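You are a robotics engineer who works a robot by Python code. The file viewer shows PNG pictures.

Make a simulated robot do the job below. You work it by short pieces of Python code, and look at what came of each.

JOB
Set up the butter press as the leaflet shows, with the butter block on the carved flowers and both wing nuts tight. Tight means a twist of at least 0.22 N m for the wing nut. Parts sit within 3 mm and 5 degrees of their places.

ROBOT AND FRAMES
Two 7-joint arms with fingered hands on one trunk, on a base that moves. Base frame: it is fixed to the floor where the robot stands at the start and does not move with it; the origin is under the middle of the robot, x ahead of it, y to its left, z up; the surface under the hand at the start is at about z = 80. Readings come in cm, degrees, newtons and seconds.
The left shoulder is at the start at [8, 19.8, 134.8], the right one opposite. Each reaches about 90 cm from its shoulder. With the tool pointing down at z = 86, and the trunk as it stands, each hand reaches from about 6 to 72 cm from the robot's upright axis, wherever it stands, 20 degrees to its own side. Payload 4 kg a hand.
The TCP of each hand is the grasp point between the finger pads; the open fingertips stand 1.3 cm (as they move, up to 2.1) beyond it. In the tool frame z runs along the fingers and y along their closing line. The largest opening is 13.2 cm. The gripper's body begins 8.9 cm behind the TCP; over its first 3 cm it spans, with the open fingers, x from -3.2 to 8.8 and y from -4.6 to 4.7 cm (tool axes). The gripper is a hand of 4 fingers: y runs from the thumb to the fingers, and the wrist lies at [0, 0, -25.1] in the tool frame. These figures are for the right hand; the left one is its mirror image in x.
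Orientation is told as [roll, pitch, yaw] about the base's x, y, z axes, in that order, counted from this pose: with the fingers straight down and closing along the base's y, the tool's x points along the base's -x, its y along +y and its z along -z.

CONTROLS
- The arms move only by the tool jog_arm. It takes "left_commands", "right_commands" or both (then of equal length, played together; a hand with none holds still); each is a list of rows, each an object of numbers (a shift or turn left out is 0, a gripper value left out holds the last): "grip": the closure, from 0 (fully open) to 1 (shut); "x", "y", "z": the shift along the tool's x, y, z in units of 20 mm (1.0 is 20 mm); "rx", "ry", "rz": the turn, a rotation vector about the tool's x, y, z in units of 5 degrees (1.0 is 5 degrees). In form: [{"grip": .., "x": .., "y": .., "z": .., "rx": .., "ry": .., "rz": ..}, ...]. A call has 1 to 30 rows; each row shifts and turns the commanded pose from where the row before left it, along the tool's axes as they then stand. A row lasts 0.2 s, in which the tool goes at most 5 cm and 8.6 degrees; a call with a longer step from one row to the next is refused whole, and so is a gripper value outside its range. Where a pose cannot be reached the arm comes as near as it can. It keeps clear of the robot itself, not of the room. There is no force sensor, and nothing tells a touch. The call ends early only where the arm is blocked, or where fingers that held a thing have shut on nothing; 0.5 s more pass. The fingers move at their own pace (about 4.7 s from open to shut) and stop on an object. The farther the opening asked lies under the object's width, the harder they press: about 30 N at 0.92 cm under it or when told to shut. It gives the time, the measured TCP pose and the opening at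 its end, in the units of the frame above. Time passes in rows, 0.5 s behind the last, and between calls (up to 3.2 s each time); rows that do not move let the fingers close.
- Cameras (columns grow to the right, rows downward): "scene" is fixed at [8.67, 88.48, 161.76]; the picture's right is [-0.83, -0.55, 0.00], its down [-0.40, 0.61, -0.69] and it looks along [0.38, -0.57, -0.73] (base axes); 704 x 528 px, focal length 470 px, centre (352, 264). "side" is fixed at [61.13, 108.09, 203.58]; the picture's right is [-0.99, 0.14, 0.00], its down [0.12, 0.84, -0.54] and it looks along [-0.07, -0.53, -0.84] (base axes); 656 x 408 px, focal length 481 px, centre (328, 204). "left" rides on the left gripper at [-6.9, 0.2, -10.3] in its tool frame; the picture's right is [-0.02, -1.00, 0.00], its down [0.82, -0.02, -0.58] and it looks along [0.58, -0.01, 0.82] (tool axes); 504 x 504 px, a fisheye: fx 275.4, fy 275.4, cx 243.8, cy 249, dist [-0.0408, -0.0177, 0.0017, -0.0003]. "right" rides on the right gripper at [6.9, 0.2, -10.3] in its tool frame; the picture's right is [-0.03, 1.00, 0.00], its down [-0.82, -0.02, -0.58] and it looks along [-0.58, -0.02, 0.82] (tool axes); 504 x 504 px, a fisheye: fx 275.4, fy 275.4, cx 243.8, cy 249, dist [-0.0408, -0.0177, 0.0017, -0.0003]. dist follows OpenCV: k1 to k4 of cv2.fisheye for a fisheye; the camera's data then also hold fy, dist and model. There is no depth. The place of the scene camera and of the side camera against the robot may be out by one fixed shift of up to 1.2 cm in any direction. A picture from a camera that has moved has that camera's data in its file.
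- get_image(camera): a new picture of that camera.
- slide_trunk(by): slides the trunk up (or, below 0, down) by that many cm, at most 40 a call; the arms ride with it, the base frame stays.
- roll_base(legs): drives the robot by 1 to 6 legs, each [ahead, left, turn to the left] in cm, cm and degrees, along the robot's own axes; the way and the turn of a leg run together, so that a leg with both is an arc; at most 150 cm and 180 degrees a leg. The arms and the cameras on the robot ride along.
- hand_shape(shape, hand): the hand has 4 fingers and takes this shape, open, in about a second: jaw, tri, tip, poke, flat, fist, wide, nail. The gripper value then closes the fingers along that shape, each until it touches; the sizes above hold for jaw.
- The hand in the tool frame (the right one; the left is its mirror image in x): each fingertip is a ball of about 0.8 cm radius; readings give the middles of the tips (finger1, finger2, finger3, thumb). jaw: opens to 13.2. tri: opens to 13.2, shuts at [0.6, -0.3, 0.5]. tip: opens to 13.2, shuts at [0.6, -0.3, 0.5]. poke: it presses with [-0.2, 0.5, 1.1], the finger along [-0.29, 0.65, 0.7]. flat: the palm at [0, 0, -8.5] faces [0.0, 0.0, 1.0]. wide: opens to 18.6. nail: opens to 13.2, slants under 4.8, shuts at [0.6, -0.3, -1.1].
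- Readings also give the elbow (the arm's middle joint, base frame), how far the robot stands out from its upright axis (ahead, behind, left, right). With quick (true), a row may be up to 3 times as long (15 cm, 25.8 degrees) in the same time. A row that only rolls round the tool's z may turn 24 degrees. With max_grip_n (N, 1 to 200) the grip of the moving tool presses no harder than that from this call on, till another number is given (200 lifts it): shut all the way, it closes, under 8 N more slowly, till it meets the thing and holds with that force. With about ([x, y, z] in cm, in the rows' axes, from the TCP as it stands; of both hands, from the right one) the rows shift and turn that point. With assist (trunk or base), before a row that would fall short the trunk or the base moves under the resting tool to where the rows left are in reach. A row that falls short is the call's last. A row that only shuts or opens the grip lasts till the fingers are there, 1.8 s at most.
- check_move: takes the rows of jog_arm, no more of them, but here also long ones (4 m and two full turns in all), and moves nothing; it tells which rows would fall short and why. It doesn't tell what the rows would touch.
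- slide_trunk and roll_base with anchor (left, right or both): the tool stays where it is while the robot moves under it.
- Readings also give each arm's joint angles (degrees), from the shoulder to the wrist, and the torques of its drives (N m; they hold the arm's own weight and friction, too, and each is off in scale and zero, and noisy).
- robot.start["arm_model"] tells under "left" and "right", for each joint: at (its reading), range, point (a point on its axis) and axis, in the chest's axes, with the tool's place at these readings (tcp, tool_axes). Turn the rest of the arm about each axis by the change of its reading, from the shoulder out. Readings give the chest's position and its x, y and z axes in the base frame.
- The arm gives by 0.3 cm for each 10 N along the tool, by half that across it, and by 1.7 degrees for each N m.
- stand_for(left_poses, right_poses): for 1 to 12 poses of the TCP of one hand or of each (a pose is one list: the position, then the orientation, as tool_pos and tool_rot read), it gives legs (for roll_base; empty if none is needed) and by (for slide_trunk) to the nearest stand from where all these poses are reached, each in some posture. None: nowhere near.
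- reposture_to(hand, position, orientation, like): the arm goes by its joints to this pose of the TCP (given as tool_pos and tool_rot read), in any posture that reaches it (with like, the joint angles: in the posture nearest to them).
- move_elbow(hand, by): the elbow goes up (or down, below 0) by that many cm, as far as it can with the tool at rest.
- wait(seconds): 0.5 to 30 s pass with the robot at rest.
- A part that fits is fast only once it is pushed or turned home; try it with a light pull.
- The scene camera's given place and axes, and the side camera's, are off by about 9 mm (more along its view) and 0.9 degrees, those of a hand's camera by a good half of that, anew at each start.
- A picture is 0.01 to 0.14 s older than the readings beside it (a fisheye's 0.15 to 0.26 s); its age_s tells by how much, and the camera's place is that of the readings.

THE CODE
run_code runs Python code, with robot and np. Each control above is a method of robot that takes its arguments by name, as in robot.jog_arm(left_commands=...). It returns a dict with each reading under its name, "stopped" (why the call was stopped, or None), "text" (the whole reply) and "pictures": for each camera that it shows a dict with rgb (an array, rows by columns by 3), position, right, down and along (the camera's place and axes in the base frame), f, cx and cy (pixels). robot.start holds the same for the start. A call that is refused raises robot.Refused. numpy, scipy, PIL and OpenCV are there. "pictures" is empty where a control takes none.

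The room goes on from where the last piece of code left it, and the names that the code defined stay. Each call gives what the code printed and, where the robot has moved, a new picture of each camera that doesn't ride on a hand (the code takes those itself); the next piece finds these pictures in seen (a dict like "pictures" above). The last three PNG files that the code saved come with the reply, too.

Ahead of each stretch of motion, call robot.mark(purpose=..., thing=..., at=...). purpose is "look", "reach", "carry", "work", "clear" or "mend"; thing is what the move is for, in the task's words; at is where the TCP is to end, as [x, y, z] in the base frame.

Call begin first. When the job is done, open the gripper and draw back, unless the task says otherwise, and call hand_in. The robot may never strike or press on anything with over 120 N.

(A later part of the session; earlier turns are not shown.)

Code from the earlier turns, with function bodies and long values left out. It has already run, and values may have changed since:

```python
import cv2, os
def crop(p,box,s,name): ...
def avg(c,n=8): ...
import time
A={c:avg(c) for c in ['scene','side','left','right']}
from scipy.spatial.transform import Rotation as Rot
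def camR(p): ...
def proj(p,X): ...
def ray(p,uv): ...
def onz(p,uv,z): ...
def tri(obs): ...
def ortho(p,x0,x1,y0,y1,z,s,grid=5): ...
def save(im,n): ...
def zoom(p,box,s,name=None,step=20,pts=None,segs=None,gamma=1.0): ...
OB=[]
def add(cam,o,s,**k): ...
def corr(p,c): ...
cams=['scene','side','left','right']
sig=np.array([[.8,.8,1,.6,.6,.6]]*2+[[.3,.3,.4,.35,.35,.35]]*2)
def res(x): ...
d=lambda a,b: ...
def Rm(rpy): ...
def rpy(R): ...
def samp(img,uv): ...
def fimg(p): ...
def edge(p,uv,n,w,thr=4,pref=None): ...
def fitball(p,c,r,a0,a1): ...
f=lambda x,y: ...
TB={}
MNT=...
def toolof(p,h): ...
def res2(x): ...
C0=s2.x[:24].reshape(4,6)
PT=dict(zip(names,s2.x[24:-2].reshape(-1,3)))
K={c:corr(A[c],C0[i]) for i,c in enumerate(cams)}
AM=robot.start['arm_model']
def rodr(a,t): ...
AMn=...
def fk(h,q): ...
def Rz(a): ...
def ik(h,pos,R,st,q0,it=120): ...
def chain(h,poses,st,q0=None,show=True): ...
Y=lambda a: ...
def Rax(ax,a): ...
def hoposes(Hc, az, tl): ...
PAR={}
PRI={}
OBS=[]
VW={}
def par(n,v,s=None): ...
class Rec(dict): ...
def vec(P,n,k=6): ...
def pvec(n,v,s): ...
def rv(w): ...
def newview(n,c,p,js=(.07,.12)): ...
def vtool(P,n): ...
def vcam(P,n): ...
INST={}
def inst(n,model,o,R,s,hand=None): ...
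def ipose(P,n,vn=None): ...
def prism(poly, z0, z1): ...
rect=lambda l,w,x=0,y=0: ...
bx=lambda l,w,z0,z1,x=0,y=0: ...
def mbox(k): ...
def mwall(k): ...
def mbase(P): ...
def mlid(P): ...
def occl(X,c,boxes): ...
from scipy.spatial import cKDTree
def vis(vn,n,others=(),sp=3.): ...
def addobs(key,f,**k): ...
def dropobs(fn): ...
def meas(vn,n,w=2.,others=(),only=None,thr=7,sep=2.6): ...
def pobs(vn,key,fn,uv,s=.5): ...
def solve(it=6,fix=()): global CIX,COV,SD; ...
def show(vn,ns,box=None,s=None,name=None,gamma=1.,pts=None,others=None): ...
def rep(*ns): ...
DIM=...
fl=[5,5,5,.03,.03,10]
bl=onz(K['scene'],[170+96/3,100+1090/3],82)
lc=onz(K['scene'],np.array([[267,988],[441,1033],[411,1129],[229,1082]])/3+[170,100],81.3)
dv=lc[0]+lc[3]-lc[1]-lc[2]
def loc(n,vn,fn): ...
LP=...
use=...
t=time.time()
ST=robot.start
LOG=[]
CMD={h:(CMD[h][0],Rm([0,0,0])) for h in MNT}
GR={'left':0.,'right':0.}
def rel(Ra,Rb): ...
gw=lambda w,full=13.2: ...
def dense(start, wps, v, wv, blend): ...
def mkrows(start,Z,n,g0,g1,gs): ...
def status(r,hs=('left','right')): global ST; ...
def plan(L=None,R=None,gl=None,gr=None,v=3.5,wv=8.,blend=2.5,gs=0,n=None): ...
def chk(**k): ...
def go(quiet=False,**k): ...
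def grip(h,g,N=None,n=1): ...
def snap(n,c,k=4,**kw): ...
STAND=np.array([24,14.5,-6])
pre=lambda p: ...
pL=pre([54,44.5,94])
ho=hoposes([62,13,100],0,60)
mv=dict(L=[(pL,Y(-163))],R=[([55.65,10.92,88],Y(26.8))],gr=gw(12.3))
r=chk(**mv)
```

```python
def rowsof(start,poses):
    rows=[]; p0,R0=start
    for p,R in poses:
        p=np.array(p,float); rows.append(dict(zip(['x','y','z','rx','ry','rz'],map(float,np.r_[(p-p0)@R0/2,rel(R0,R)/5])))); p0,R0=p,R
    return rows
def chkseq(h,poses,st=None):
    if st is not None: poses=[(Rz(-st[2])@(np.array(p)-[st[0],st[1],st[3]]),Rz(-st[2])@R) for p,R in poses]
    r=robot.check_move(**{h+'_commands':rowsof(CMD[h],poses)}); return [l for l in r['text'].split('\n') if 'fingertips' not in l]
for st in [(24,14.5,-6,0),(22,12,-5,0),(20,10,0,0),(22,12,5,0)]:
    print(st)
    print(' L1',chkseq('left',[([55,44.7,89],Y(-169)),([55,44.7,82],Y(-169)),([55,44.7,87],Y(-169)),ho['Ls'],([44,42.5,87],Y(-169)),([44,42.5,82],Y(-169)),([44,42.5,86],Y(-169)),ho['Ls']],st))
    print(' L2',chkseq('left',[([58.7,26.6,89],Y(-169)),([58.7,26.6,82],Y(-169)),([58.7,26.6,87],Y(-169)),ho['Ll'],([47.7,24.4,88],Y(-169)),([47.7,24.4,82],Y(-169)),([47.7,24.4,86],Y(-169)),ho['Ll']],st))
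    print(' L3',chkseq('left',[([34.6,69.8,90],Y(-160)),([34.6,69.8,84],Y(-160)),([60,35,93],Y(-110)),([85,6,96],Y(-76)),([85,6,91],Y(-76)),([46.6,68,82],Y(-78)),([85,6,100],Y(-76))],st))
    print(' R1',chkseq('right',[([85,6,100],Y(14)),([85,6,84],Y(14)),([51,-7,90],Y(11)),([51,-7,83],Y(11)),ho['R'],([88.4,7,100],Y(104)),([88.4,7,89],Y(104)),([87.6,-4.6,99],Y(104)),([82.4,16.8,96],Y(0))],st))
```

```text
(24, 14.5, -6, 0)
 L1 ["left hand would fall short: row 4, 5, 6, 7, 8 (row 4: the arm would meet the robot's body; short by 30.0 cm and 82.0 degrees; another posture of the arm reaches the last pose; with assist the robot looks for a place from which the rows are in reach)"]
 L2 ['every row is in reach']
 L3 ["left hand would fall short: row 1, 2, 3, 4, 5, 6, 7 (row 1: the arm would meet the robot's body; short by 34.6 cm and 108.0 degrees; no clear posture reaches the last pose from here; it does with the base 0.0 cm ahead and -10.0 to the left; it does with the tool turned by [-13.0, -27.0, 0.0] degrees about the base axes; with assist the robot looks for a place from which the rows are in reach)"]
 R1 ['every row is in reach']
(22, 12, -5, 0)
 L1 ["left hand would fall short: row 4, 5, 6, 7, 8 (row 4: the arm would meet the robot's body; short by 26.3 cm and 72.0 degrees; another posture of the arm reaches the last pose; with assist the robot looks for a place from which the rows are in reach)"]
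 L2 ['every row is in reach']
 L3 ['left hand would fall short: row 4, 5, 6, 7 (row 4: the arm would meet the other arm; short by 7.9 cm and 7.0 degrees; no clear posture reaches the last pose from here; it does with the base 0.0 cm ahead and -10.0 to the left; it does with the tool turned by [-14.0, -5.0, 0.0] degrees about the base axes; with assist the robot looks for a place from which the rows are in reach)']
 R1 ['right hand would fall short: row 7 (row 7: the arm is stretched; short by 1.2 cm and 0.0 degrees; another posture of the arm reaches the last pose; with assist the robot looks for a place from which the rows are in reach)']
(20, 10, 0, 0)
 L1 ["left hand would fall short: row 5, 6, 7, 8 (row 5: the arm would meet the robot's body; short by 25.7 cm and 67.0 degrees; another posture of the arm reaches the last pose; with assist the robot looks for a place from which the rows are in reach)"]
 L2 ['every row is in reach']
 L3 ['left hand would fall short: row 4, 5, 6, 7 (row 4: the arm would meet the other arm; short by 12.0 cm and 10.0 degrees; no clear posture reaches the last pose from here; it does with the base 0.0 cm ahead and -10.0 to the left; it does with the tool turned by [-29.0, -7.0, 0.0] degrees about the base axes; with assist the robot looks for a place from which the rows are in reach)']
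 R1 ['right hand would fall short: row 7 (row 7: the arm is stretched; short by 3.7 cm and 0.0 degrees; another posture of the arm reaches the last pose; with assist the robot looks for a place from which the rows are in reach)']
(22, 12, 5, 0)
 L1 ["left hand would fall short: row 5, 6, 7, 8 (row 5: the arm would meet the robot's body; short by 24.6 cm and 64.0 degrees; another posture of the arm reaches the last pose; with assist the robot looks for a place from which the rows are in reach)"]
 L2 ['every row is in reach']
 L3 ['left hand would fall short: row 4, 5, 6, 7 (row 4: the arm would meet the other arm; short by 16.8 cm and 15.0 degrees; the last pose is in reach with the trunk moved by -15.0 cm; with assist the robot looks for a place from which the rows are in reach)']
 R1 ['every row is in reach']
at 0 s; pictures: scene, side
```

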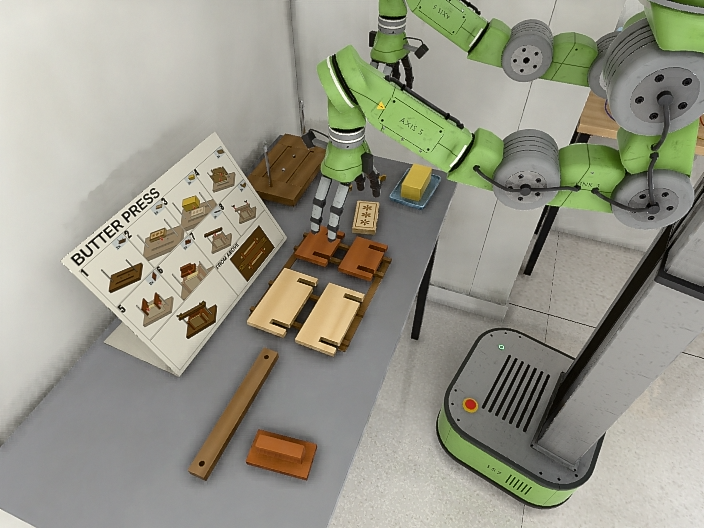

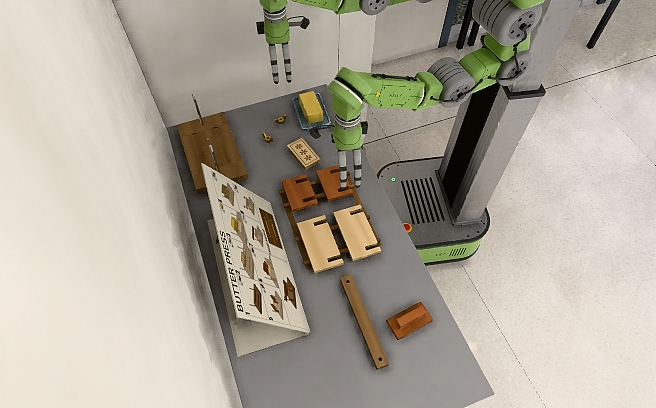

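```python
def wpath(a,b,n=4,d=25.1):
    (p0,R0),(p1,R1)=a,b; w0=np.array(p0)-d*R0[:,2]; w1=np.array(p1)-d*R1[:,2]
    ax=np.cross(R0[:,2],R1[:,2]); an=np.degrees(np.arctan2(np.linalg.norm(ax),R0[:,2]@R1[:,2])); sw=ax/max(np.linalg.norm(ax),1e-9)*an
    tw=rel(rv(sw)@R0,R1); out=[]
    for t in np.arange(1,n+1)/n:
        R=rv(sw*t)@R0@rv(tw*t); out.append((w0+t*(w1-w0)+d*R[:,2],R))
    return out
for st in [(24,14.5,-6,0),(23,13,-4,0),(23,13,0,0)]:
    print(st); ho=hoposes([63,14,97],0,60)
    a=([55,44.7,86],Y(-169)); b=([44,42.5,86],Y(-169))
    print(' L1',chkseq('left',[([60,44,92],Y(-100)),([55,44.7,89],Y(-169)),([55,44.7,82],Y(-169)),a,*wpath(a,ho['Ls']),*wpath(ho['Ls'],b),([44,42.5,81],Y(-169)),b,*wpath(b,ho['Ls'])],st))
    print(' L3',chkseq('left',[([60,44,92],Y(-100)),([50,60,90],Y(-140)),([34.6,69.8,90],Y(-160)),([34.6,69.8,84],Y(-160)),([50,60,90],Y(-140)),([60,35,93],Y(-110)),([70,25,96],Y(-76)),([58,50,90],Y(-78)),([46.6,68,82],Y(-78))],st))
    print(' R1',chkseq('right',[([85,6,100],Y(14)),([85,6,84],Y(14)),([51,-7,90],Y(11)),([51,-7,83],Y(11)),ho['R'],([88.4,7,100],Y(104)),([88.4,7,89],Y(104)),([87.6,-4.6,99],Y(104)),([82.4,16.8,96],Y(0))],st))
    T=lambda ps:[(Rz(-st[2])@(np.array(p)-[st[0],st[1],st[3]]),Rz(-st[2])@R) for p,R in ps]
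    r=robot.check_move(left_commands=rowsof(CMD['left'],T([([70,25,96],Y(-76)),([85,6,100],Y(-76)),([85,6,90],Y(-76))])),right_commands=rowsof(CMD['right'],T([([61.7,-4.5,88],Y(20))]*3))); print(r['text'].split('\n')[0])
```

```text
(24, 14.5, -6, 0)
 L1 ["left hand would fall short: row 11, 12, 13, 14, 15, 16 (row 11: the arm would meet the robot's body; short by 5.2 cm and 14.0 degrees; another posture of the arm reaches the last pose; with assist the robot looks for a place from which the rows are in reach)"]
 L3 ["left hand would fall short: row 6, 7 (row 6: the arm would meet the robot's body; short by 3.4 cm and 4.0 degrees; another posture of the arm reaches the last pose; with assist the robot looks for a place from which the rows are in reach)"]
 R1 ['every row is in reach']
every row is in reach
(23, 13, -4, 0)
 L1 ["left hand would fall short: row 11, 12, 13, 14, 15 (row 11: the arm would meet the robot's body; short by 0.8 cm and 2.0 degrees; another posture of the arm reaches the last pose; with assist the robot looks for a place from which the rows are in reach)"]
 L3 ['every row is in reach']
 R1 ['every row is in reach']
every row is in reach
(23, 13, 0, 0)
 L1 ["left hand would fall short: row 12, 13, 14, 15 (row 12: the arm would meet the robot's body; short by 7.4 cm and 20.0 degrees; another posture of the arm reaches the last pose; with assist the robot looks for a place from which the rows are in reach)"]
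 L3 ['every row is in reach']
 R1 ['every row is in reach']
every row is in reach
at 0 s; pictures: scene, side
```

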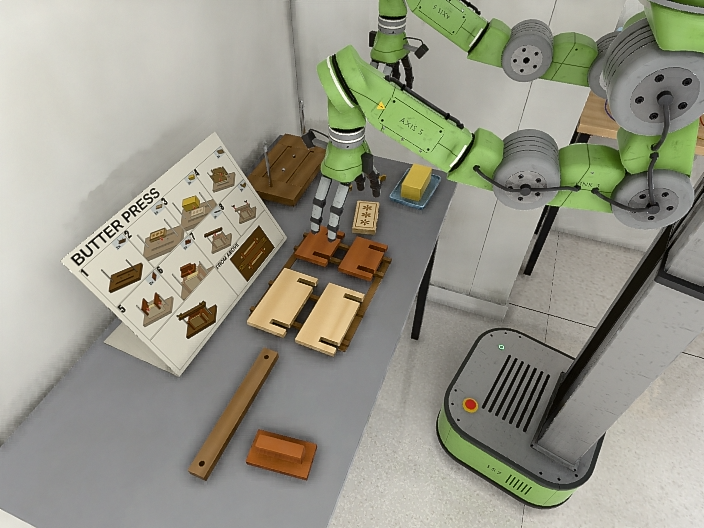

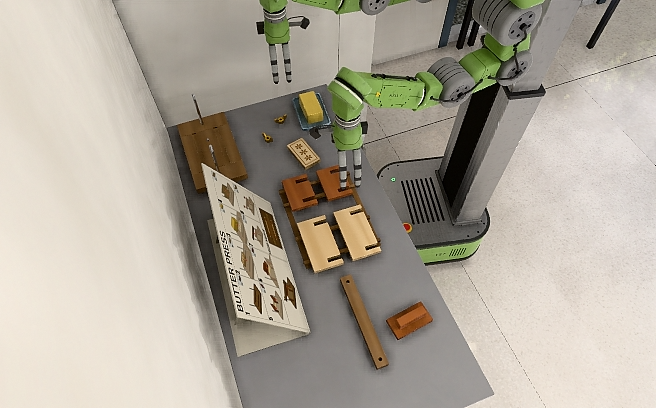

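```python
for st in [(23,13,0,0),(22,12.5,1,0),(24,14,0,0)]:
    print(st); ho=hoposes([63,14,97],0,60)
    a=([55,44.7,86],Y(-169)); b=([44,42.5,83.3],Y(-169))
    print(' L1',chkseq('left',[([60,44,92],Y(-100)),([55,44.7,89],Y(-169)),([55,44.7,81],Y(-169)),a,*wpath(a,ho['Ls']),*wpath(ho['Ls'],a),b,([44,42.5,81],Y(-169)),b,a,*wpath(a,ho['Ls'])],st))
    a=([58.7,26.5,88],Y(-169)); b=([47.7,24.4,86],Y(-169))
    print(' L2',chkseq('left',[([60,44,92],Y(-100)),*wpath(([60,44,92],Y(-100)),ho['Ls']),*wpath(ho['Ls'],a),([58.7,26.5,82.5],Y(-169)),a,*wpath(a,ho['Ll']),*wpath(ho['Ll'],a),b,([47.7,24.4,82.5],Y(-169)),b,a,*wpath(a,ho['Ll'])],st))
    print(' R1',chkseq('right',[([85,6,100],Y(14)),([85,6,84],Y(14)),([51,-7,90],Y(11)),([51,-7,83],Y(11)),ho['R'],([88.4,7,100],Y(104)),([88.4,7,89],Y(104)),([87.6,-4.6,99],Y(104)),([82.4,16.8,96],Y(0))],st))
q=vcam(PAR,'scene0')
for uv in [(548,515),(565,511),(445,452),(437,425),(500,488)]: print(uv,onz(q,uv,3),onz(q,uv,7))
```

```text
(23, 13, 0, 0)
 L1 ["left hand would fall short: row 13, 14, 15 (row 13: the arm would meet the robot's body; short by 3.4 cm and 0.0 degrees; another posture of the arm reaches the last pose; with assist the robot looks for a place from which the rows are in reach)"]
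 L2 ['every row is in reach']
 R1 ['every row is in reach']
(22, 12.5, 1, 0)
 L1 ["left hand would fall short: row 13, 14, 15 (row 13: the arm would meet the robot's body; short by 1.9 cm and 0.0 degrees; another posture of the arm reaches the last pose; with assist the robot looks for a place from which the rows are in reach)"]
 L2 ['every row is in reach']
 R1 ['every row is in reach']
(24, 14, 0, 0)
 L1 ["left hand would fall short: row 13, 14, 15, 16 (row 13: the arm would meet the robot's body; short by 4.8 cm and 0.0 degrees; another posture of the arm reaches the last pose; with assist the robot looks for a place from which the rows are in reach)"]
 L2 ['every row is in reach']
 R1 ['every row is in reach']
(548, 515) [-19.64  20.09   3.  ] [-18.94  21.81   7.  ]
(565, 511) [-23.64  16.01   3.  ] [-22.84  17.83   7.  ]
(445, 452) [15.36 20.49  3.  ] [15.18 22.2   7.  ]
(437, 425) [21.88 13.58  3.  ] [21.54 15.47  7.  ]
(500, 488) [-4.34 20.94  3.  ] [-4.03 22.65  7.  ]
at 0 s; pictures: scene, side
```

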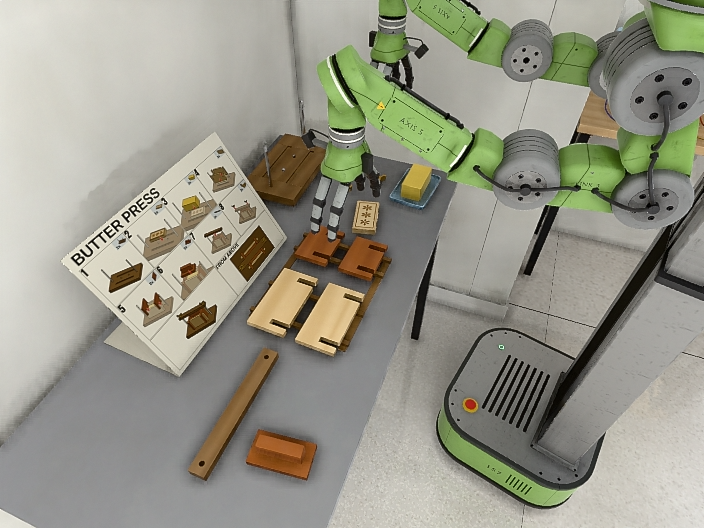

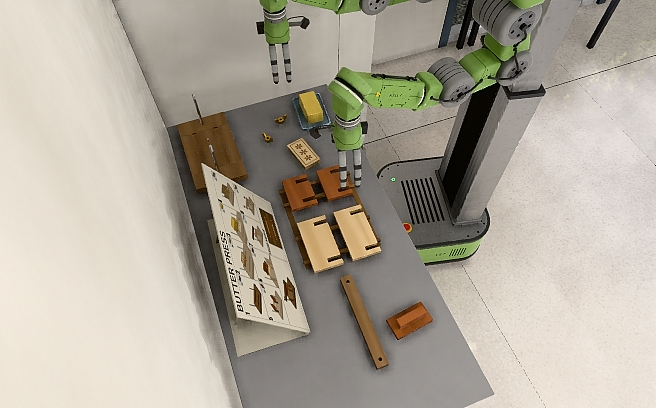

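```python
STAND=np.array([23.5,13.5,-4])
mv=dict(L=[([43.92,42.54,88],Y(-168.95))],R=[([55.65,10.92,88],Y(26.8))],gr=gw(12.3))
r=chk(**mv)
assert 'every row' in r['text']
robot.mark(purpose='reach',thing='carved plate (right hand) and first long wall (left hand)',at=[55.65,10.92,82])
r=robot.hand_shape(shape='wide',hand='left'); status(r)
r=go(**mv); GR['right']=gw(12.3)
snap('r1','right'); snap('l1','left')
show('r1',['plate','SF','SN','base'],box=(0,0,504,504),s=2.2,name='a.png',gamma=.7); show('l1',['LN','LF','SF','SN','bar'],box=(0,0,504,504),s=2.2,name='b.png')
```

```text
24 rows: every row is in reach
left fingertips at the last pose, as now bent (base frame): [[43.5, 35.0, 87.4], [47.0, 35.6, 87.4], [44.2, 50.2, 87.4], [40.7, 49.5, 87.4]]
right fingertips at the last pose, as now bent (base frame): [[50.5, 16.6, 87.7], [53.7, 18.2, 87.7], [60.4, 5.0, 87.7], [57.2, 3.4, 87.7]]
t 0.9 left [ 46.27  33.11 103.98] [0. 0. 0.] dpos [-0.01  0.12 -0.13] drot [0. 0. 0.] w 18.42
   q [19.2, -19.8, 95.7, 41.5, 71.3, -160.8, 142.1] tq [-0.06, 9.91, 11.54, 6.36, 0.03, 0.08, 0.03] tips [[-1.85, 9.98, -1.11], [1.78, 10.04, -1.1], [1.82, -9.98, -1.03], [-1.74, -10.05, -1.38]]
t 0.9 right [ 59.84  -3.58 106.8 ] [0.  0.2 0. ] dpos [-0.01  0.01  0.01] drot [0.  0.2 0. ] w 13.22
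   q [-17.4, 29.2, 51.3, 37.6, 105.5, 164.2, 32.9] tq [-1.34, 20.36, 16.13, 6.0, 0.23, 0.14, -0.23] tips [[1.73, 7.44, 0.55], [-1.78, 7.38, 0.54], [-1.81, -7.41, 0.59], [1.72, -7.36, 0.44]]
   base [-0.13, 0.02, 0.1] chest [0.4, 0.18, 134.96]
t 6.8 left [43.91 42.59 87.73] [   0.1    0.  -169. ] dpos [-0.01  0.05 -0.27] drot [-0.1  -0.    0.05] w 18.42
   q [32.6, -2.8, 40.4, 71.2, 53.6, -139.3, -58.0] tq [-0.38, 11.11, 10.75, 6.4, -0.01, -0.04, 0.04] tips [[-1.85, 9.98, -1.11], [1.78, 10.04, -1.1], [1.82, -9.98, -1.03], [-1.74, -10.05, -1.38]]
t 6.8 right [55.59 10.91 88.16] [ 0.2  0.2 26.6] dpos [-0.06 -0.01  0.16] drot [-0.2  0.2  0.2] w 12.29
   q [-32.8, 32.3, 32.4, 26.5, 144.0, 111.2, 60.0] tq [-1.17, 21.29, 16.46, 6.92, 0.17, 0.22, -0.21] tips [[1.82, 6.88, 0.56], [-1.82, 6.89, 0.5], [-1.82, -6.86, 0.5], [1.78, -6.99, 0.49]]
   base [-0.13, 0.02, 0.1] chest [0.32, 0.15, 134.46]
r1 cam-derived tool [55.54 10.9  88.15] vs cmd [-0.11 -0.02  0.15] [-0.15  0.04  0.18] vs read [-0.05 -0.01 -0.01] [ 0.05 -0.16 -0.02]
l1 cam-derived tool [43.98 42.64 87.73] vs cmd [ 0.06  0.1  -0.27] [-0.02 -0.04 -0.06] vs read [ 0.07  0.05 -0.  ] [ 0.08 -0.04 -0.11]
at 7 s; pictures: scene, side, a.png, b.png
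```

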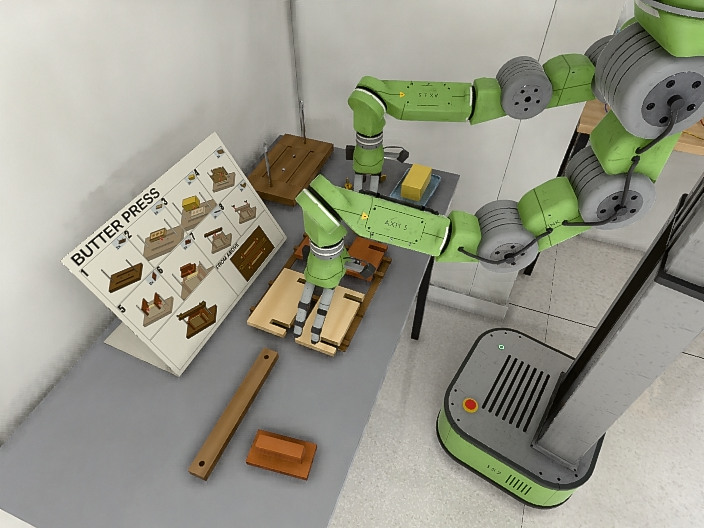

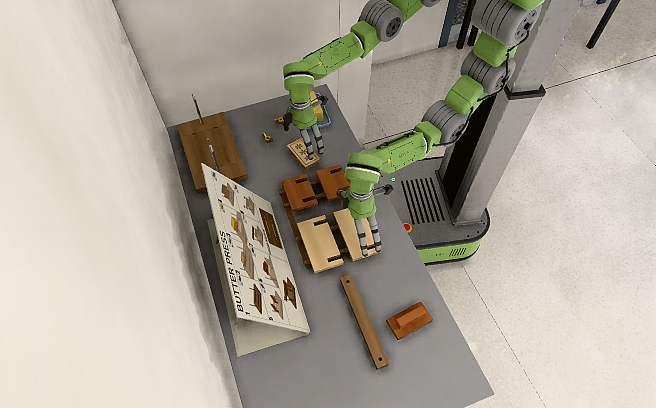

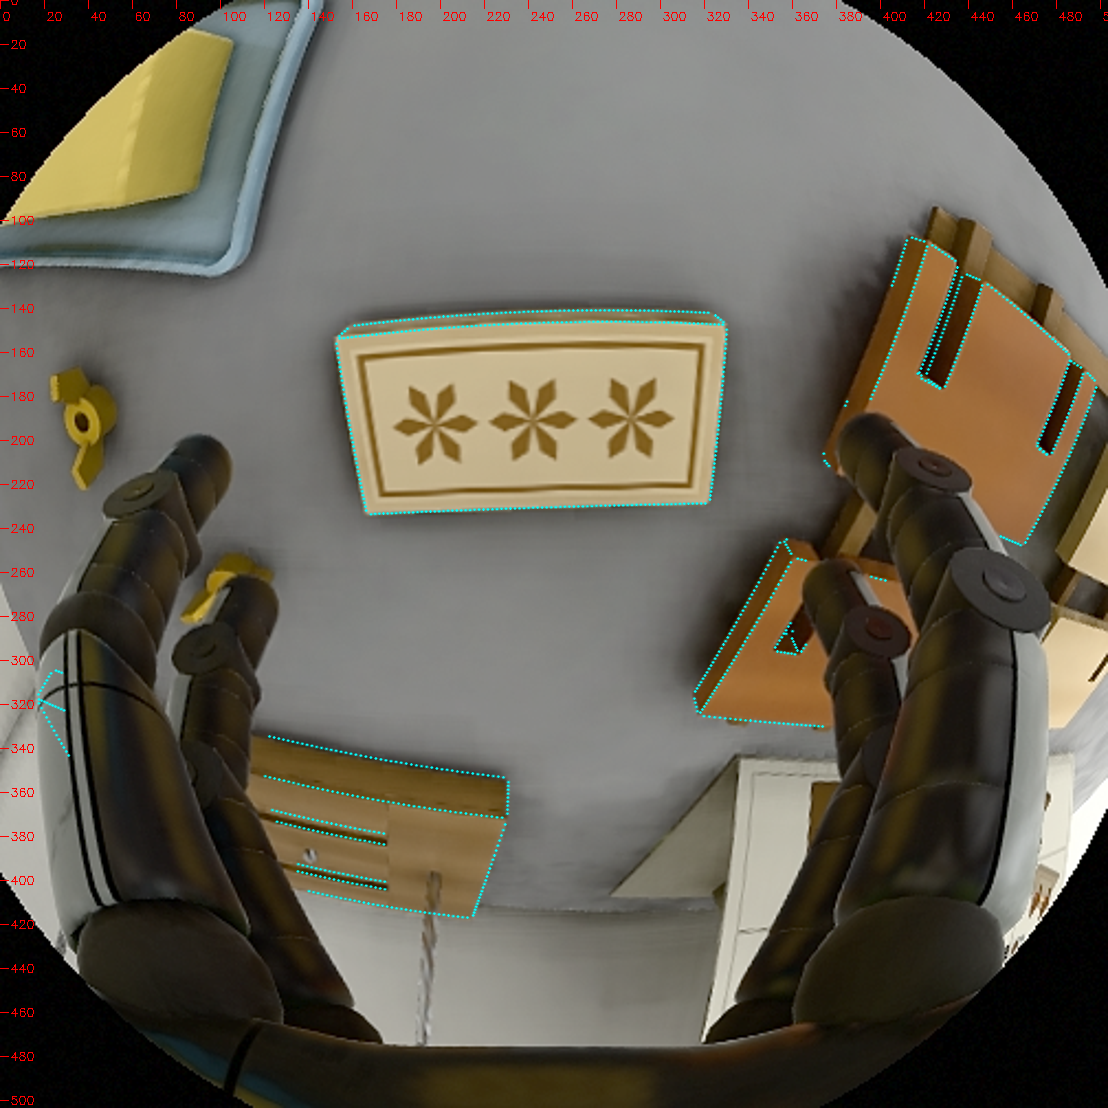

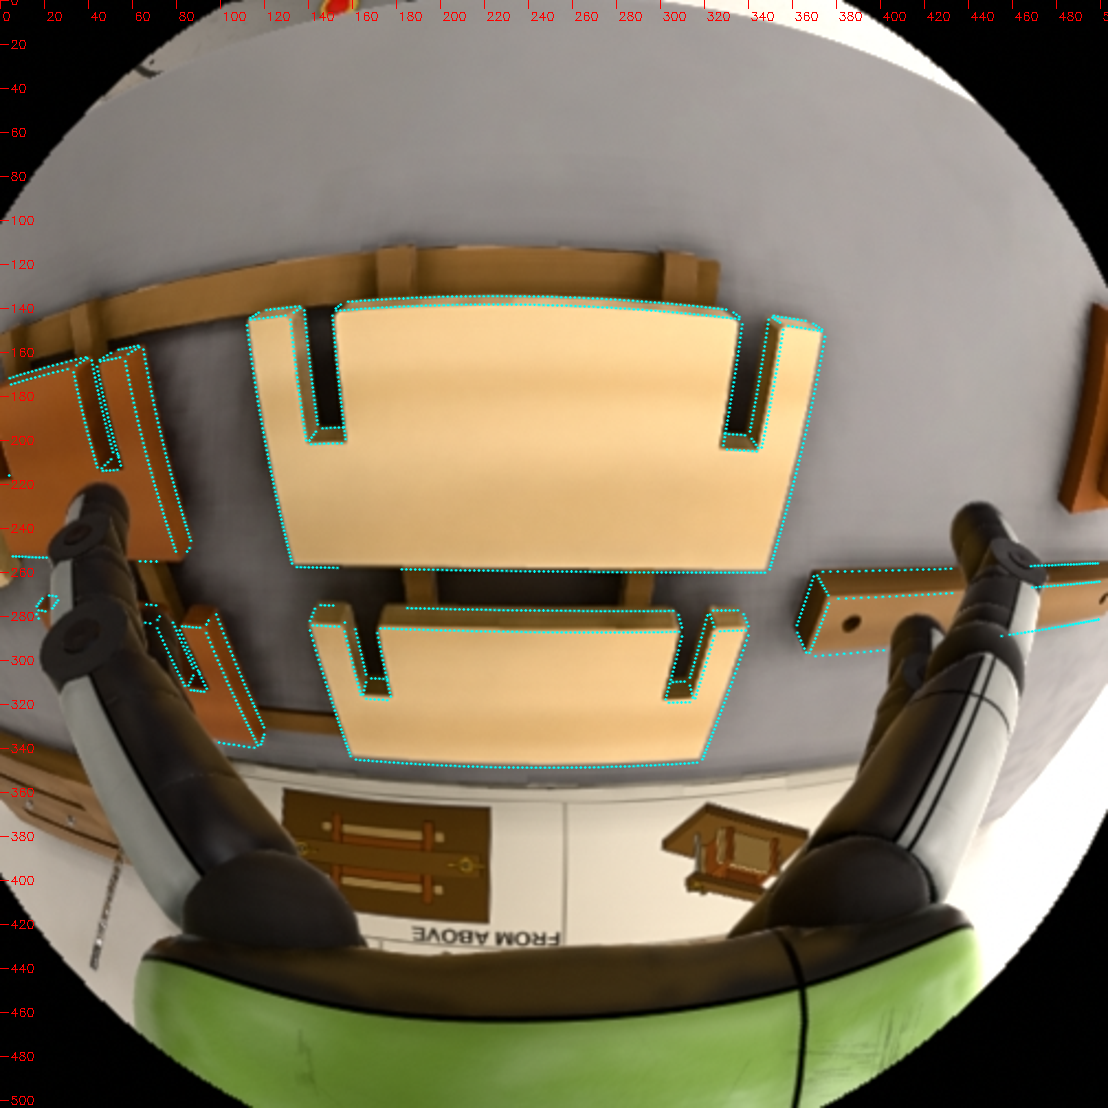

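```python
use.update(r1=['plate','SF','SN','base','butter'],l1=['LN','LF','SF','SN','bar'])
par('tab',80.1,1)
for n,k in [('plate','pl'),('bar','br'),('lid','li'),('base','ba')]:
    addobs(('tab',n),lambda P,n=n,k=k:np.array([P[n+'.2']-P[k+'H']-P['tab']]),w=1/.02,sc=10)
for w in(2,1.5,1.2):
    for vn in use:
        for n in use[vn]: meas(vn,n,w)
    solve()
rep(*cams,*INST,'vleft0','vright0','vr1','vl1'); 
dims=lambda *ks:print({k:round(float(PAR[k]),2) for k in ks})
dims(*DIM,'tab','pinS','pinH','rodS','rodH','holS','tipy','tipz')
print([(o['key'],round(float(np.median(np.abs(o['f'](PAR)))),2)) for o in OBS if 'e' in o])
zoom(VW['l1']['p'],(120,345,380,440),5.5,'a.png')
zoom(VW['r1']['p'],(0,150,140,300),7,'b.png',gamma=.7)
```

```text
scene [ 0.46  0.39 -0.13 -0.57 -0.24 -0.62] sd [0.23 0.21 0.24 0.1  0.12 0.1 ]
side [-0.47  0.33  0.33 -0.01  0.13  0.25] sd [0.57 0.49 0.37 0.19 0.23 0.15]
left [-0.19 -0.59 -0.49 -0.13  0.57  0.51] sd [0.04 0.06 0.09 0.11 0.11 0.1 ]
right [ 0.02 -0.2   0.96  0.56 -0.19  0.37] sd [0.04 0.05 0.09 0.12 0.11 0.1 ]
LF [54.88 44.63 82.09] eul [  0.   0. 101.] d [-0.   0.  -0.1] sd [0.06 0.06 0.11 0.03 0.03 0.13]
LN [43.92 42.51 82.09] eul [  0.    -0.   100.95] d [ 0.    0.   -0.15] sd [0.05 0.05 0.11 0.03 0.03 0.11]
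SF [58.67 26.52 82.04] eul [  0.    -0.   100.94] d [-0.    0.   -0.16] sd [0.05 0.04 0.11 0.03 0.03 0.15]
SN [47.68 24.41 82.07] eul [  0.    -0.   100.96] d [ 0.    0.   -0.14] sd [0.04 0.04 0.11 0.03 0.03 0.13]
plate [55.65 10.91 81.62] eul [  0.     0.   116.57] d [-0.    0.   -0.23] sd [0.05 0.05 0.11 0.03 0.03 0.17]
butter [50.99 -7.05 84.76] eul [  0.     0.   100.68] d [-0.   -0.    0.08] sd [0.07 0.07 0.11 0.03 0.03 0.22]
base [84.89  6.08 82.84] eul [ -0.     0.   103.53] d [-0.   -0.   -0.17] sd [0.1  0.07 0.11 0.03 0.03 0.16]
bar [46.6  68.04 81.86] eul [  0.    -0.   102.06] d [0.   0.   0.27] sd [0.08 0.1  0.11 0.03 0.03 0.14]
lid [34.67 69.79 81.5 ] eul [-0.   -0.   19.69] d [-0.   -0.   -0.14] sd [0.09 0.1  0.12 0.03 0.03 0.34]
vleft0 [ 0.04 -0.   -0.09 -0.02 -0.02  0.06] sd [0.06 0.05 0.05 0.09 0.11 0.08]
vright0 [-0.03 -0.01  0.05 -0.03 -0.03  0.04] sd [0.06 0.06 0.05 0.09 0.09 0.08]
vr1 [ 0.02  0.01 -0.06  0.    0.05 -0.06] sd [0.04 0.04 0.05 0.1  0.09 0.08]
vl1 [-0.04 -0.    0.1   0.02 -0.04 -0.04] sd [0.06 0.05 0.05 0.1  0.11 0.08]
{}
{'plL': 10.81, 'plW': 5.78, 'plH': 1.5, 'buL': 10.38, 'buW': 5.31, 'buH': 4.0, 'lwL': 16.16, 'lwW': 8.48, 'lwS': 6.09, 'lwD': 3.97, 'swL': 11.19, 'swW': 7.96, 'swS': 3.62, 'swD': 4.04, 'wT': 1.17, 'slotW': 1.26, 'baL': 27.97, 'baW': 15.87, 'baH': 2.71, 'grL': 16.39, 'grW': 1.34, 'grY': 3.61, 'brL': 25.71, 'brW': 3.16, 'brH': 1.74, 'liL': 10.73, 'liW': 5.72, 'liH': 1.37, 'haL': 7.87, 'haW': 2.08, 'haH': 2.94, 'tab': 80.12, 'pinS': 3.51, 'pinH': 0.46, 'rodS': 11.0, 'rodH': 13.66, 'holS': 11.07, 'tipy': -0.01, 'tipz': -0.03}
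[(('scene0', 'LF'), 0.05), (('scene0', 'LN'), 0.07), (('scene0', 'SN'), 0.07), (('scene0', 'plate'), 0.11), (('scene0', 'butter'), 0.12), (('scene0', 'bar'), 0.05), (('scene0', 'lid'), 0.08), (('scene0', 'base'), 0.25), (('side0', 'LF'), 0.05), (('side0', 'LN'), 0.04), (('side0', 'SF'), 0.14), (('side0', 'plate'), 0.04), (('side0', 'butter'), 0.14), (('side0', 'bar'), 0.09), (('side0', 'lid'), 0.08), (('left0', 'LF'), 0.11), (('left0', 'LN'), 0.1), (('left0', 'SF'), 0.12), (('left0', 'SN'), 0.14), (('left0', 'plate'), 0.1), (('left0', 'butter'), 0.19), (('left0', 'bar'), 0.08), (('left0', 'lid'), 0.07), (('right0', 'SF'), 0.05), (('right0', 'SN'), 0.1), (('right0', 'LF'), 0.08), (('right0', 'plate'), 0.06), (('right0', 'butter'), 0.09), (('right0', 'base'), 0.2), (('r1', 'plate'), 0.16), (('r1', 'SF'), 0.13), (('r1', 'SN'), 0.12), (('r1', 'base'), 0.17), (('r1', 'butter'), 0.21), (('l1', 'LN'), 0.12), (('l1', 'LF'), 0.11), (('l1', 'SF'), 0.12), (('l1', 'SN'), 0.11), (('l1', 'bar'), 0.09)]
at 7 s; pictures: a.png, b.png
```

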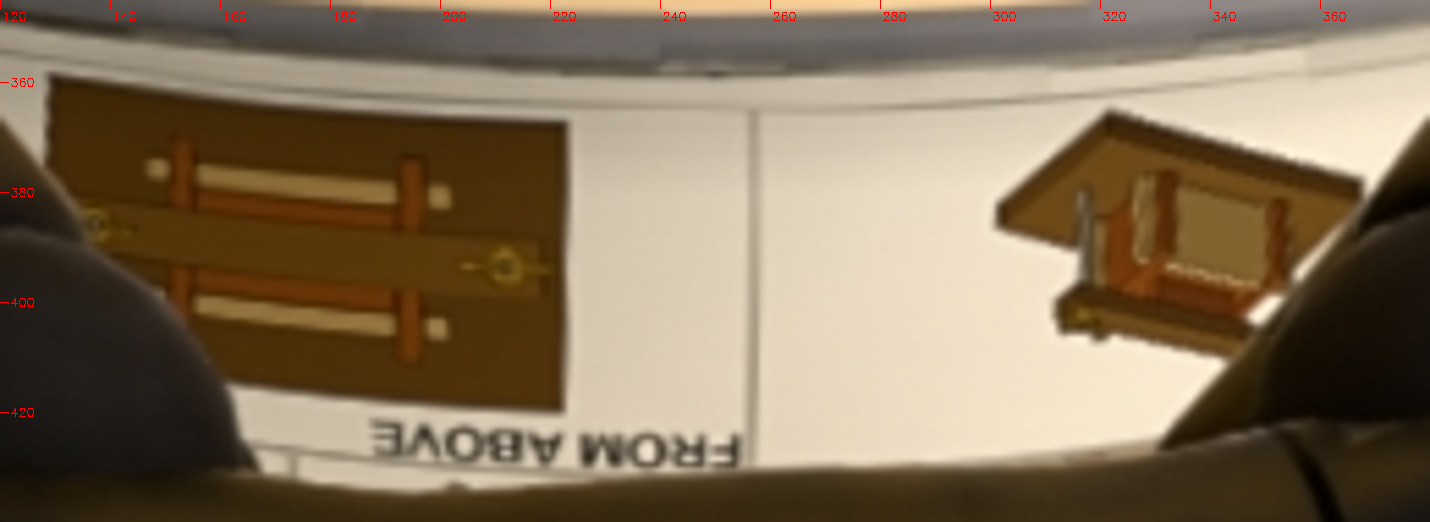

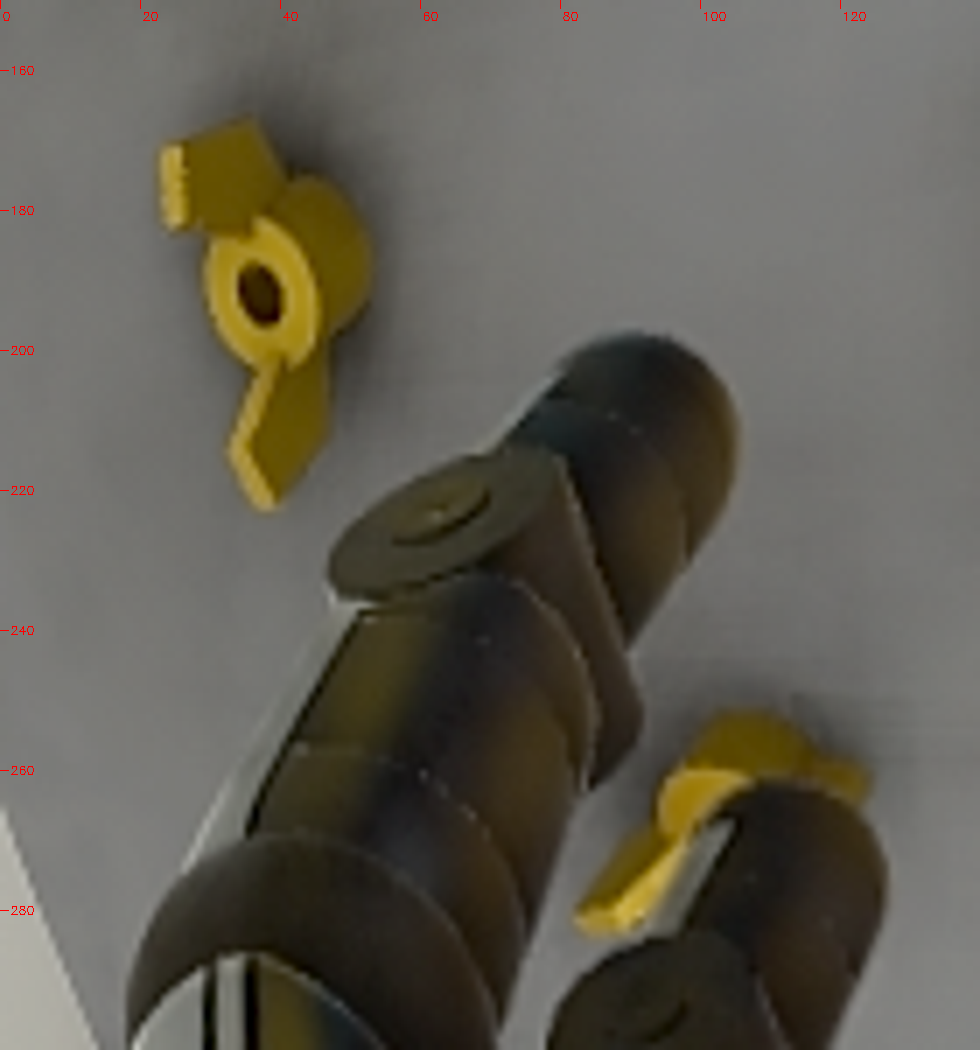

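```python
robot.mark(purpose='reach',thing='carved plate (right hand) and first long wall (left hand)',at=[55.68,10.92,81.55])
r=go(L=[([43.9,42.44,81.45],Y(-169.05))],R=[([55.72,10.92,81.52],Y(26.7))],gl=gw(17.1,18.6),v=1.6); GR['left']=gw(17.1,18.6)
snap('r2','right'); snap('l2','left')
save(np.hstack([show('r2',['plate'],box=(0,100,504,400),s=1.5,gamma=.7),show('l2',['LN','LF'],box=(0,100,504,400),s=1.5)]),'a.png')
```

```text
t 9.1 left [43.8  42.45 81.29] [   0.1    0.  -168.9] dpos [-0.1   0.01 -0.16] drot [-0.1   0.   -0.15] w 17.0
   q [32.5, -0.3, 30.2, 70.1, 43.3, -123.9, -68.2] tq [-0.69, 11.26, 10.11, 6.35, -0.01, -0.06, 0.03] tips [[-1.75, 9.39, -0.73], [1.79, 9.41, -0.75], [1.81, -9.39, -0.71], [-1.78, -9.43, -0.78]]
t 9.1 right [55.63 10.72 81.77] [ 0.2  0.2 26.6] dpos [-0.09 -0.2   0.25] drot [-0.2  0.2  0.1] w 12.29
   q [-32.6, 39.6, 17.2, 24.0, 150.7, 97.1, 66.5] tq [-1.23, 21.56, 15.45, 6.57, 0.22, 0.1, -0.22] tips [[1.82, 6.88, 0.56], [-1.82, 6.89, 0.5], [-1.82, -6.86, 0.5], [1.78, -6.99, 0.49]]
   base [-0.13, 0.02, 0.1] chest [0.32, 0.15, 134.46]
r2 cam-derived tool [55.53 10.73 81.69] vs cmd [-0.19 -0.19  0.17] [-0.14  0.1   0.2 ] vs read [-0.1   0.01 -0.08] [ 0.06 -0.1   0.1 ]
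l2 cam-derived tool [43.84 42.58 81.33] vs cmd [-0.06  0.14 -0.12] [-0.02  0.13 -0.24] vs read [0.04 0.13 0.04] [ 0.08  0.13 -0.09]
at 9 s; pictures: scene, side, a.png
```

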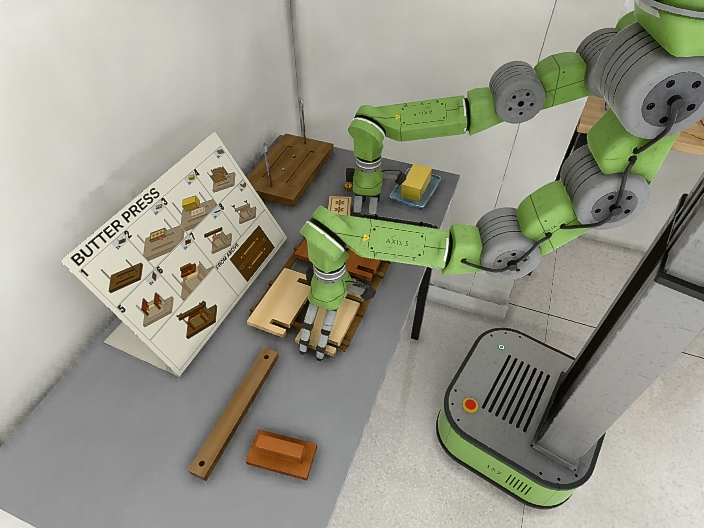

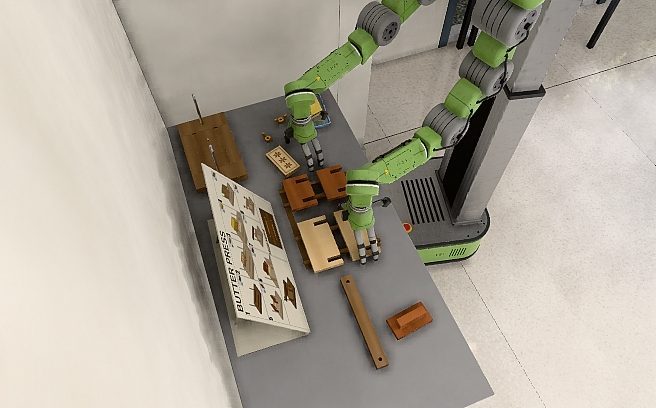

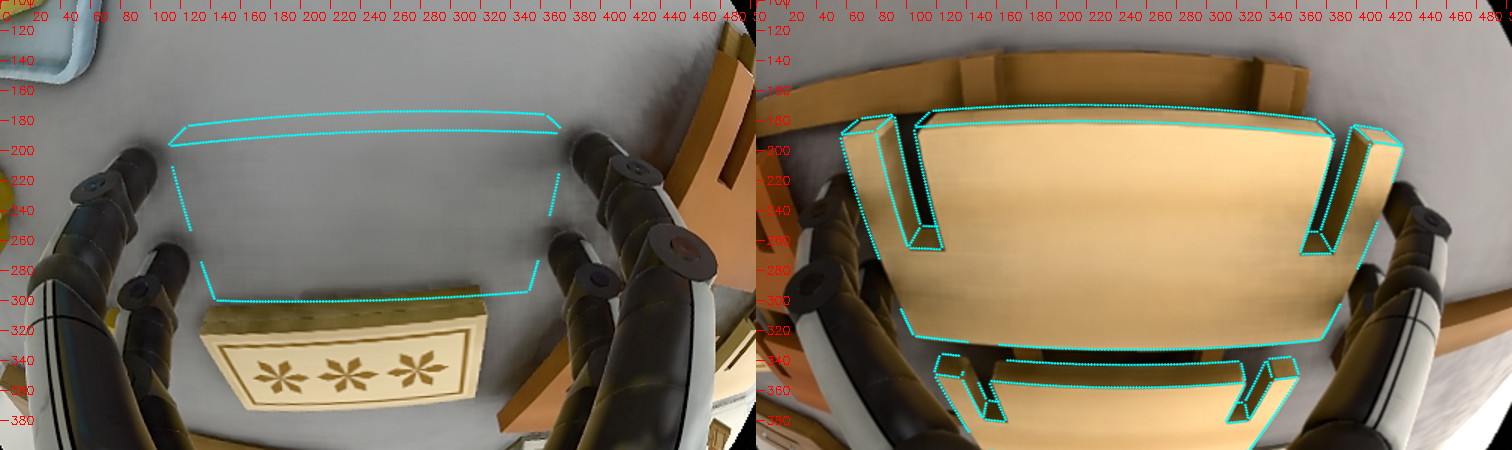

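```python
snap('s2','scene'); snap('d2','side')
zoom(VW['r2']['p'],(70,230,420,420),4,'a.png',gamma=.7)
save(np.hstack([show('d2',['SF','SN','butter','base'],box=(170,85,350,215),s=4.2),show('s2',['butter','base'],box=(270,120,450,250),s=4.2)]),'b.png')
q=vcam(PAR,'r2'); F=onz(q,np.array([[282,377],[349,376],[418,369]])/1.5+[0,100],81.6); print(F,np.linalg.norm(F[0]-F[2]),2*PAR['flS'])
print(ST['text'])
```

```text
[[64.01 10.81 81.6 ]
 [62.64 13.25 81.6 ]
 [61.09 15.57 81.6 ]] 5.58353324546865 5.619268838101846
t: 9.1
left_tool_pos: [43.8, 42.45, 81.29]
left_tool_rot: [0.1, 0.0, -168.9]
left_gripper_width: 17.0
left_shape: wide
left_fingertips: [[-1.75, 9.39, -0.73], [1.79, 9.41, -0.75], [1.81, -9.39, -0.71], [-1.78, -9.43, -0.78]]
left_joint angles: [32.5, -0.3, 30.2, 70.1, 43.3, -123.9, -68.2]
left_joint torques: [-0.69, 11.26, 10.11, 6.35, -0.01, -0.06, 0.03]
left_elbow: [17.62, 25.99, 105.06]
right_tool_pos: [55.63, 10.72, 81.77]
right_tool_rot: [0.2, 0.2, 26.6]
right_gripper_width: 12.29
right_shape: jaw
right_fingertips: [[1.82, 6.88, 0.56], [-1.82, 6.89, 0.5], [-1.82, -6.86, 0.5], [1.78, -6.99, 0.49]]
right_joint angles: [-32.6, 39.6, 17.2, 24.0, 150.7, 97.1, 66.5]
right_joint torques: [-1.23, 21.56, 15.45, 6.57, 0.22, 0.1, -0.22]
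right_elbow: [30.64, -5.03, 115.6]
left joints allow a turn about the tool's z of: [100.0, -250.0]
right joints allow a turn about the tool's z of: [100.0, -240.0]
trunk travel left (down, up): [-75.4, 8.6]
robot x, y, heading: [-0.13, 0.02, 0.1]
stands out: [61.6, 27.5, 53.2, 28.9]
chest position: [0.32, 0.15, 134.46]
chest axes: [[1.0, 0.0, -0.0025], [0.0, 1.0, -0.0016], [0.0025, 0.0016, 1.0]]
at 9 s; pictures: a.png, b.png
```

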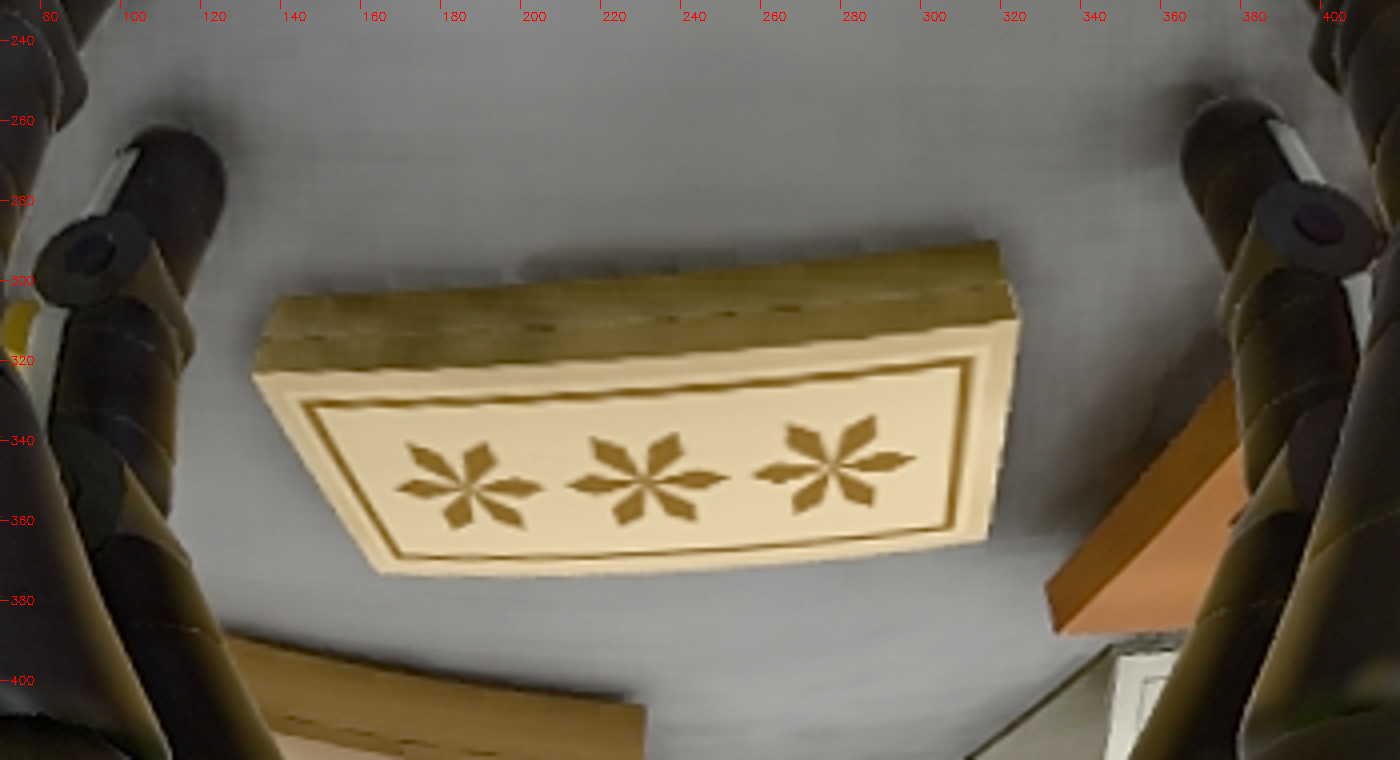

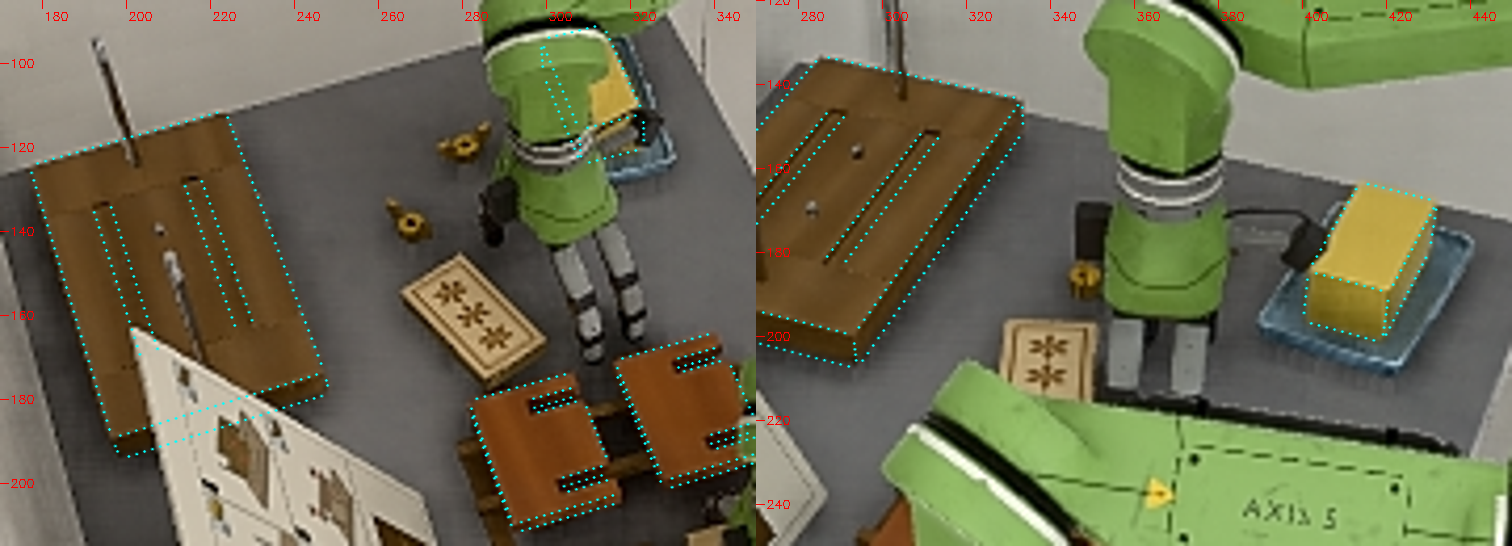

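```python
inst('plate2',mbox('pl'),F.mean(0),Rz(121.5),fl)
addobs(('tab','plate2'),lambda P:np.array([P['plate2.2']-P['plate.2']]),w=1/.02,sc=10)
use.update(r2=['plate2'],l2=['LN','LF'],d2=['plate2','base'])
def fit(d,ws=(3,2,1.3),**k):
    for w in ws:
        for vn in d:
            for n in d[vn]: meas(vn,n,w,**k)
        solve()
    print([(o['key'],len(o['e']),round(float(np.median(np.abs(o['f'](PAR)))),2)) for o in OBS if 'e' in o and o['key'][0] in d])
fit({k:use[k] for k in('r2','l2','d2')}); rep('plate2','vr2','vl2','left','right'); dims('plL','plW','plH','wT','slotW','lwL','tab')
robot.mark(purpose='reach',thing='first long wall',at=[43.9,42.5,81.5])
r=robot.jog_arm(left_commands=[{'z':-.1},{'grip':1.}],max_grip_n=15); CMD['left']=(CMD['left'][0]+[0,0,.2],CMD['left'][1]); GR['left']=1; status(r,['left'])
snap('l3','left'); show('l3',['LN','LF'],box=(0,100,504,400),s=2.6,name='a.png')
```

```text
[(('r2', 'plate2'), 220, 0.16), (('l2', 'LN'), 513, 0.15), (('l2', 'LF'), 269, 0.14), (('d2', 'plate2'), 18, 0.04), (('d2', 'base'), 99, 0.16)]
plate2 [62.6  13.16 81.63] eul [ -0.    -0.   121.56] d [0.   0.   0.06] sd [0.07 0.06 0.1  0.03 0.03 0.29]
vr2 [-0.   -0.    0.01 -0.01 -0.01 -0.  ] sd [0.06 0.06 0.05 0.11 0.11 0.12]
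vl2 [-0.05 -0.04  0.01  0.03  0.03 -0.05] sd [0.04 0.04 0.04 0.08 0.09 0.07]
left [-0.2  -0.59 -0.51 -0.12  0.57  0.55] sd [0.04 0.05 0.09 0.09 0.09 0.09]
right [ 0.03 -0.2   0.96  0.55 -0.21  0.39] sd [0.04 0.05 0.09 0.11 0.11 0.09]
{}
{'plL': 10.8, 'plW': 5.78, 'plH': 1.55, 'wT': 1.17, 'slotW': 1.27, 'lwL': 16.16, 'tab': 80.09}
t 10.5 left [43.68 42.47 81.59] [   0.1    0.1 -168.9] dpos [-0.22  0.03 -0.06] drot [-0.1   0.1  -0.15] w 16.23
   q [32.6, -0.6, 30.6, 70.3, 43.8, -124.6, -67.9] tq [-0.43, 10.38, 9.25, 5.59, 0.06, 0.09, 0.03] tips [[-1.79, 8.69, -0.39], [1.83, 8.7, -0.33], [1.8, -8.79, -0.43], [-1.88, -8.71, -0.26]]
   base [-0.13, 0.02, 0.1] chest [0.27, 0.12, 134.47]
l3 cam-derived tool [43.73 42.56 81.77] vs cmd [-0.17  0.12  0.12] [-0.02  0.3  -0.2 ] vs read [0.05 0.09 0.18] [ 0.08  0.2  -0.05]
at 10 s; pictures: scene, side, a.png
```

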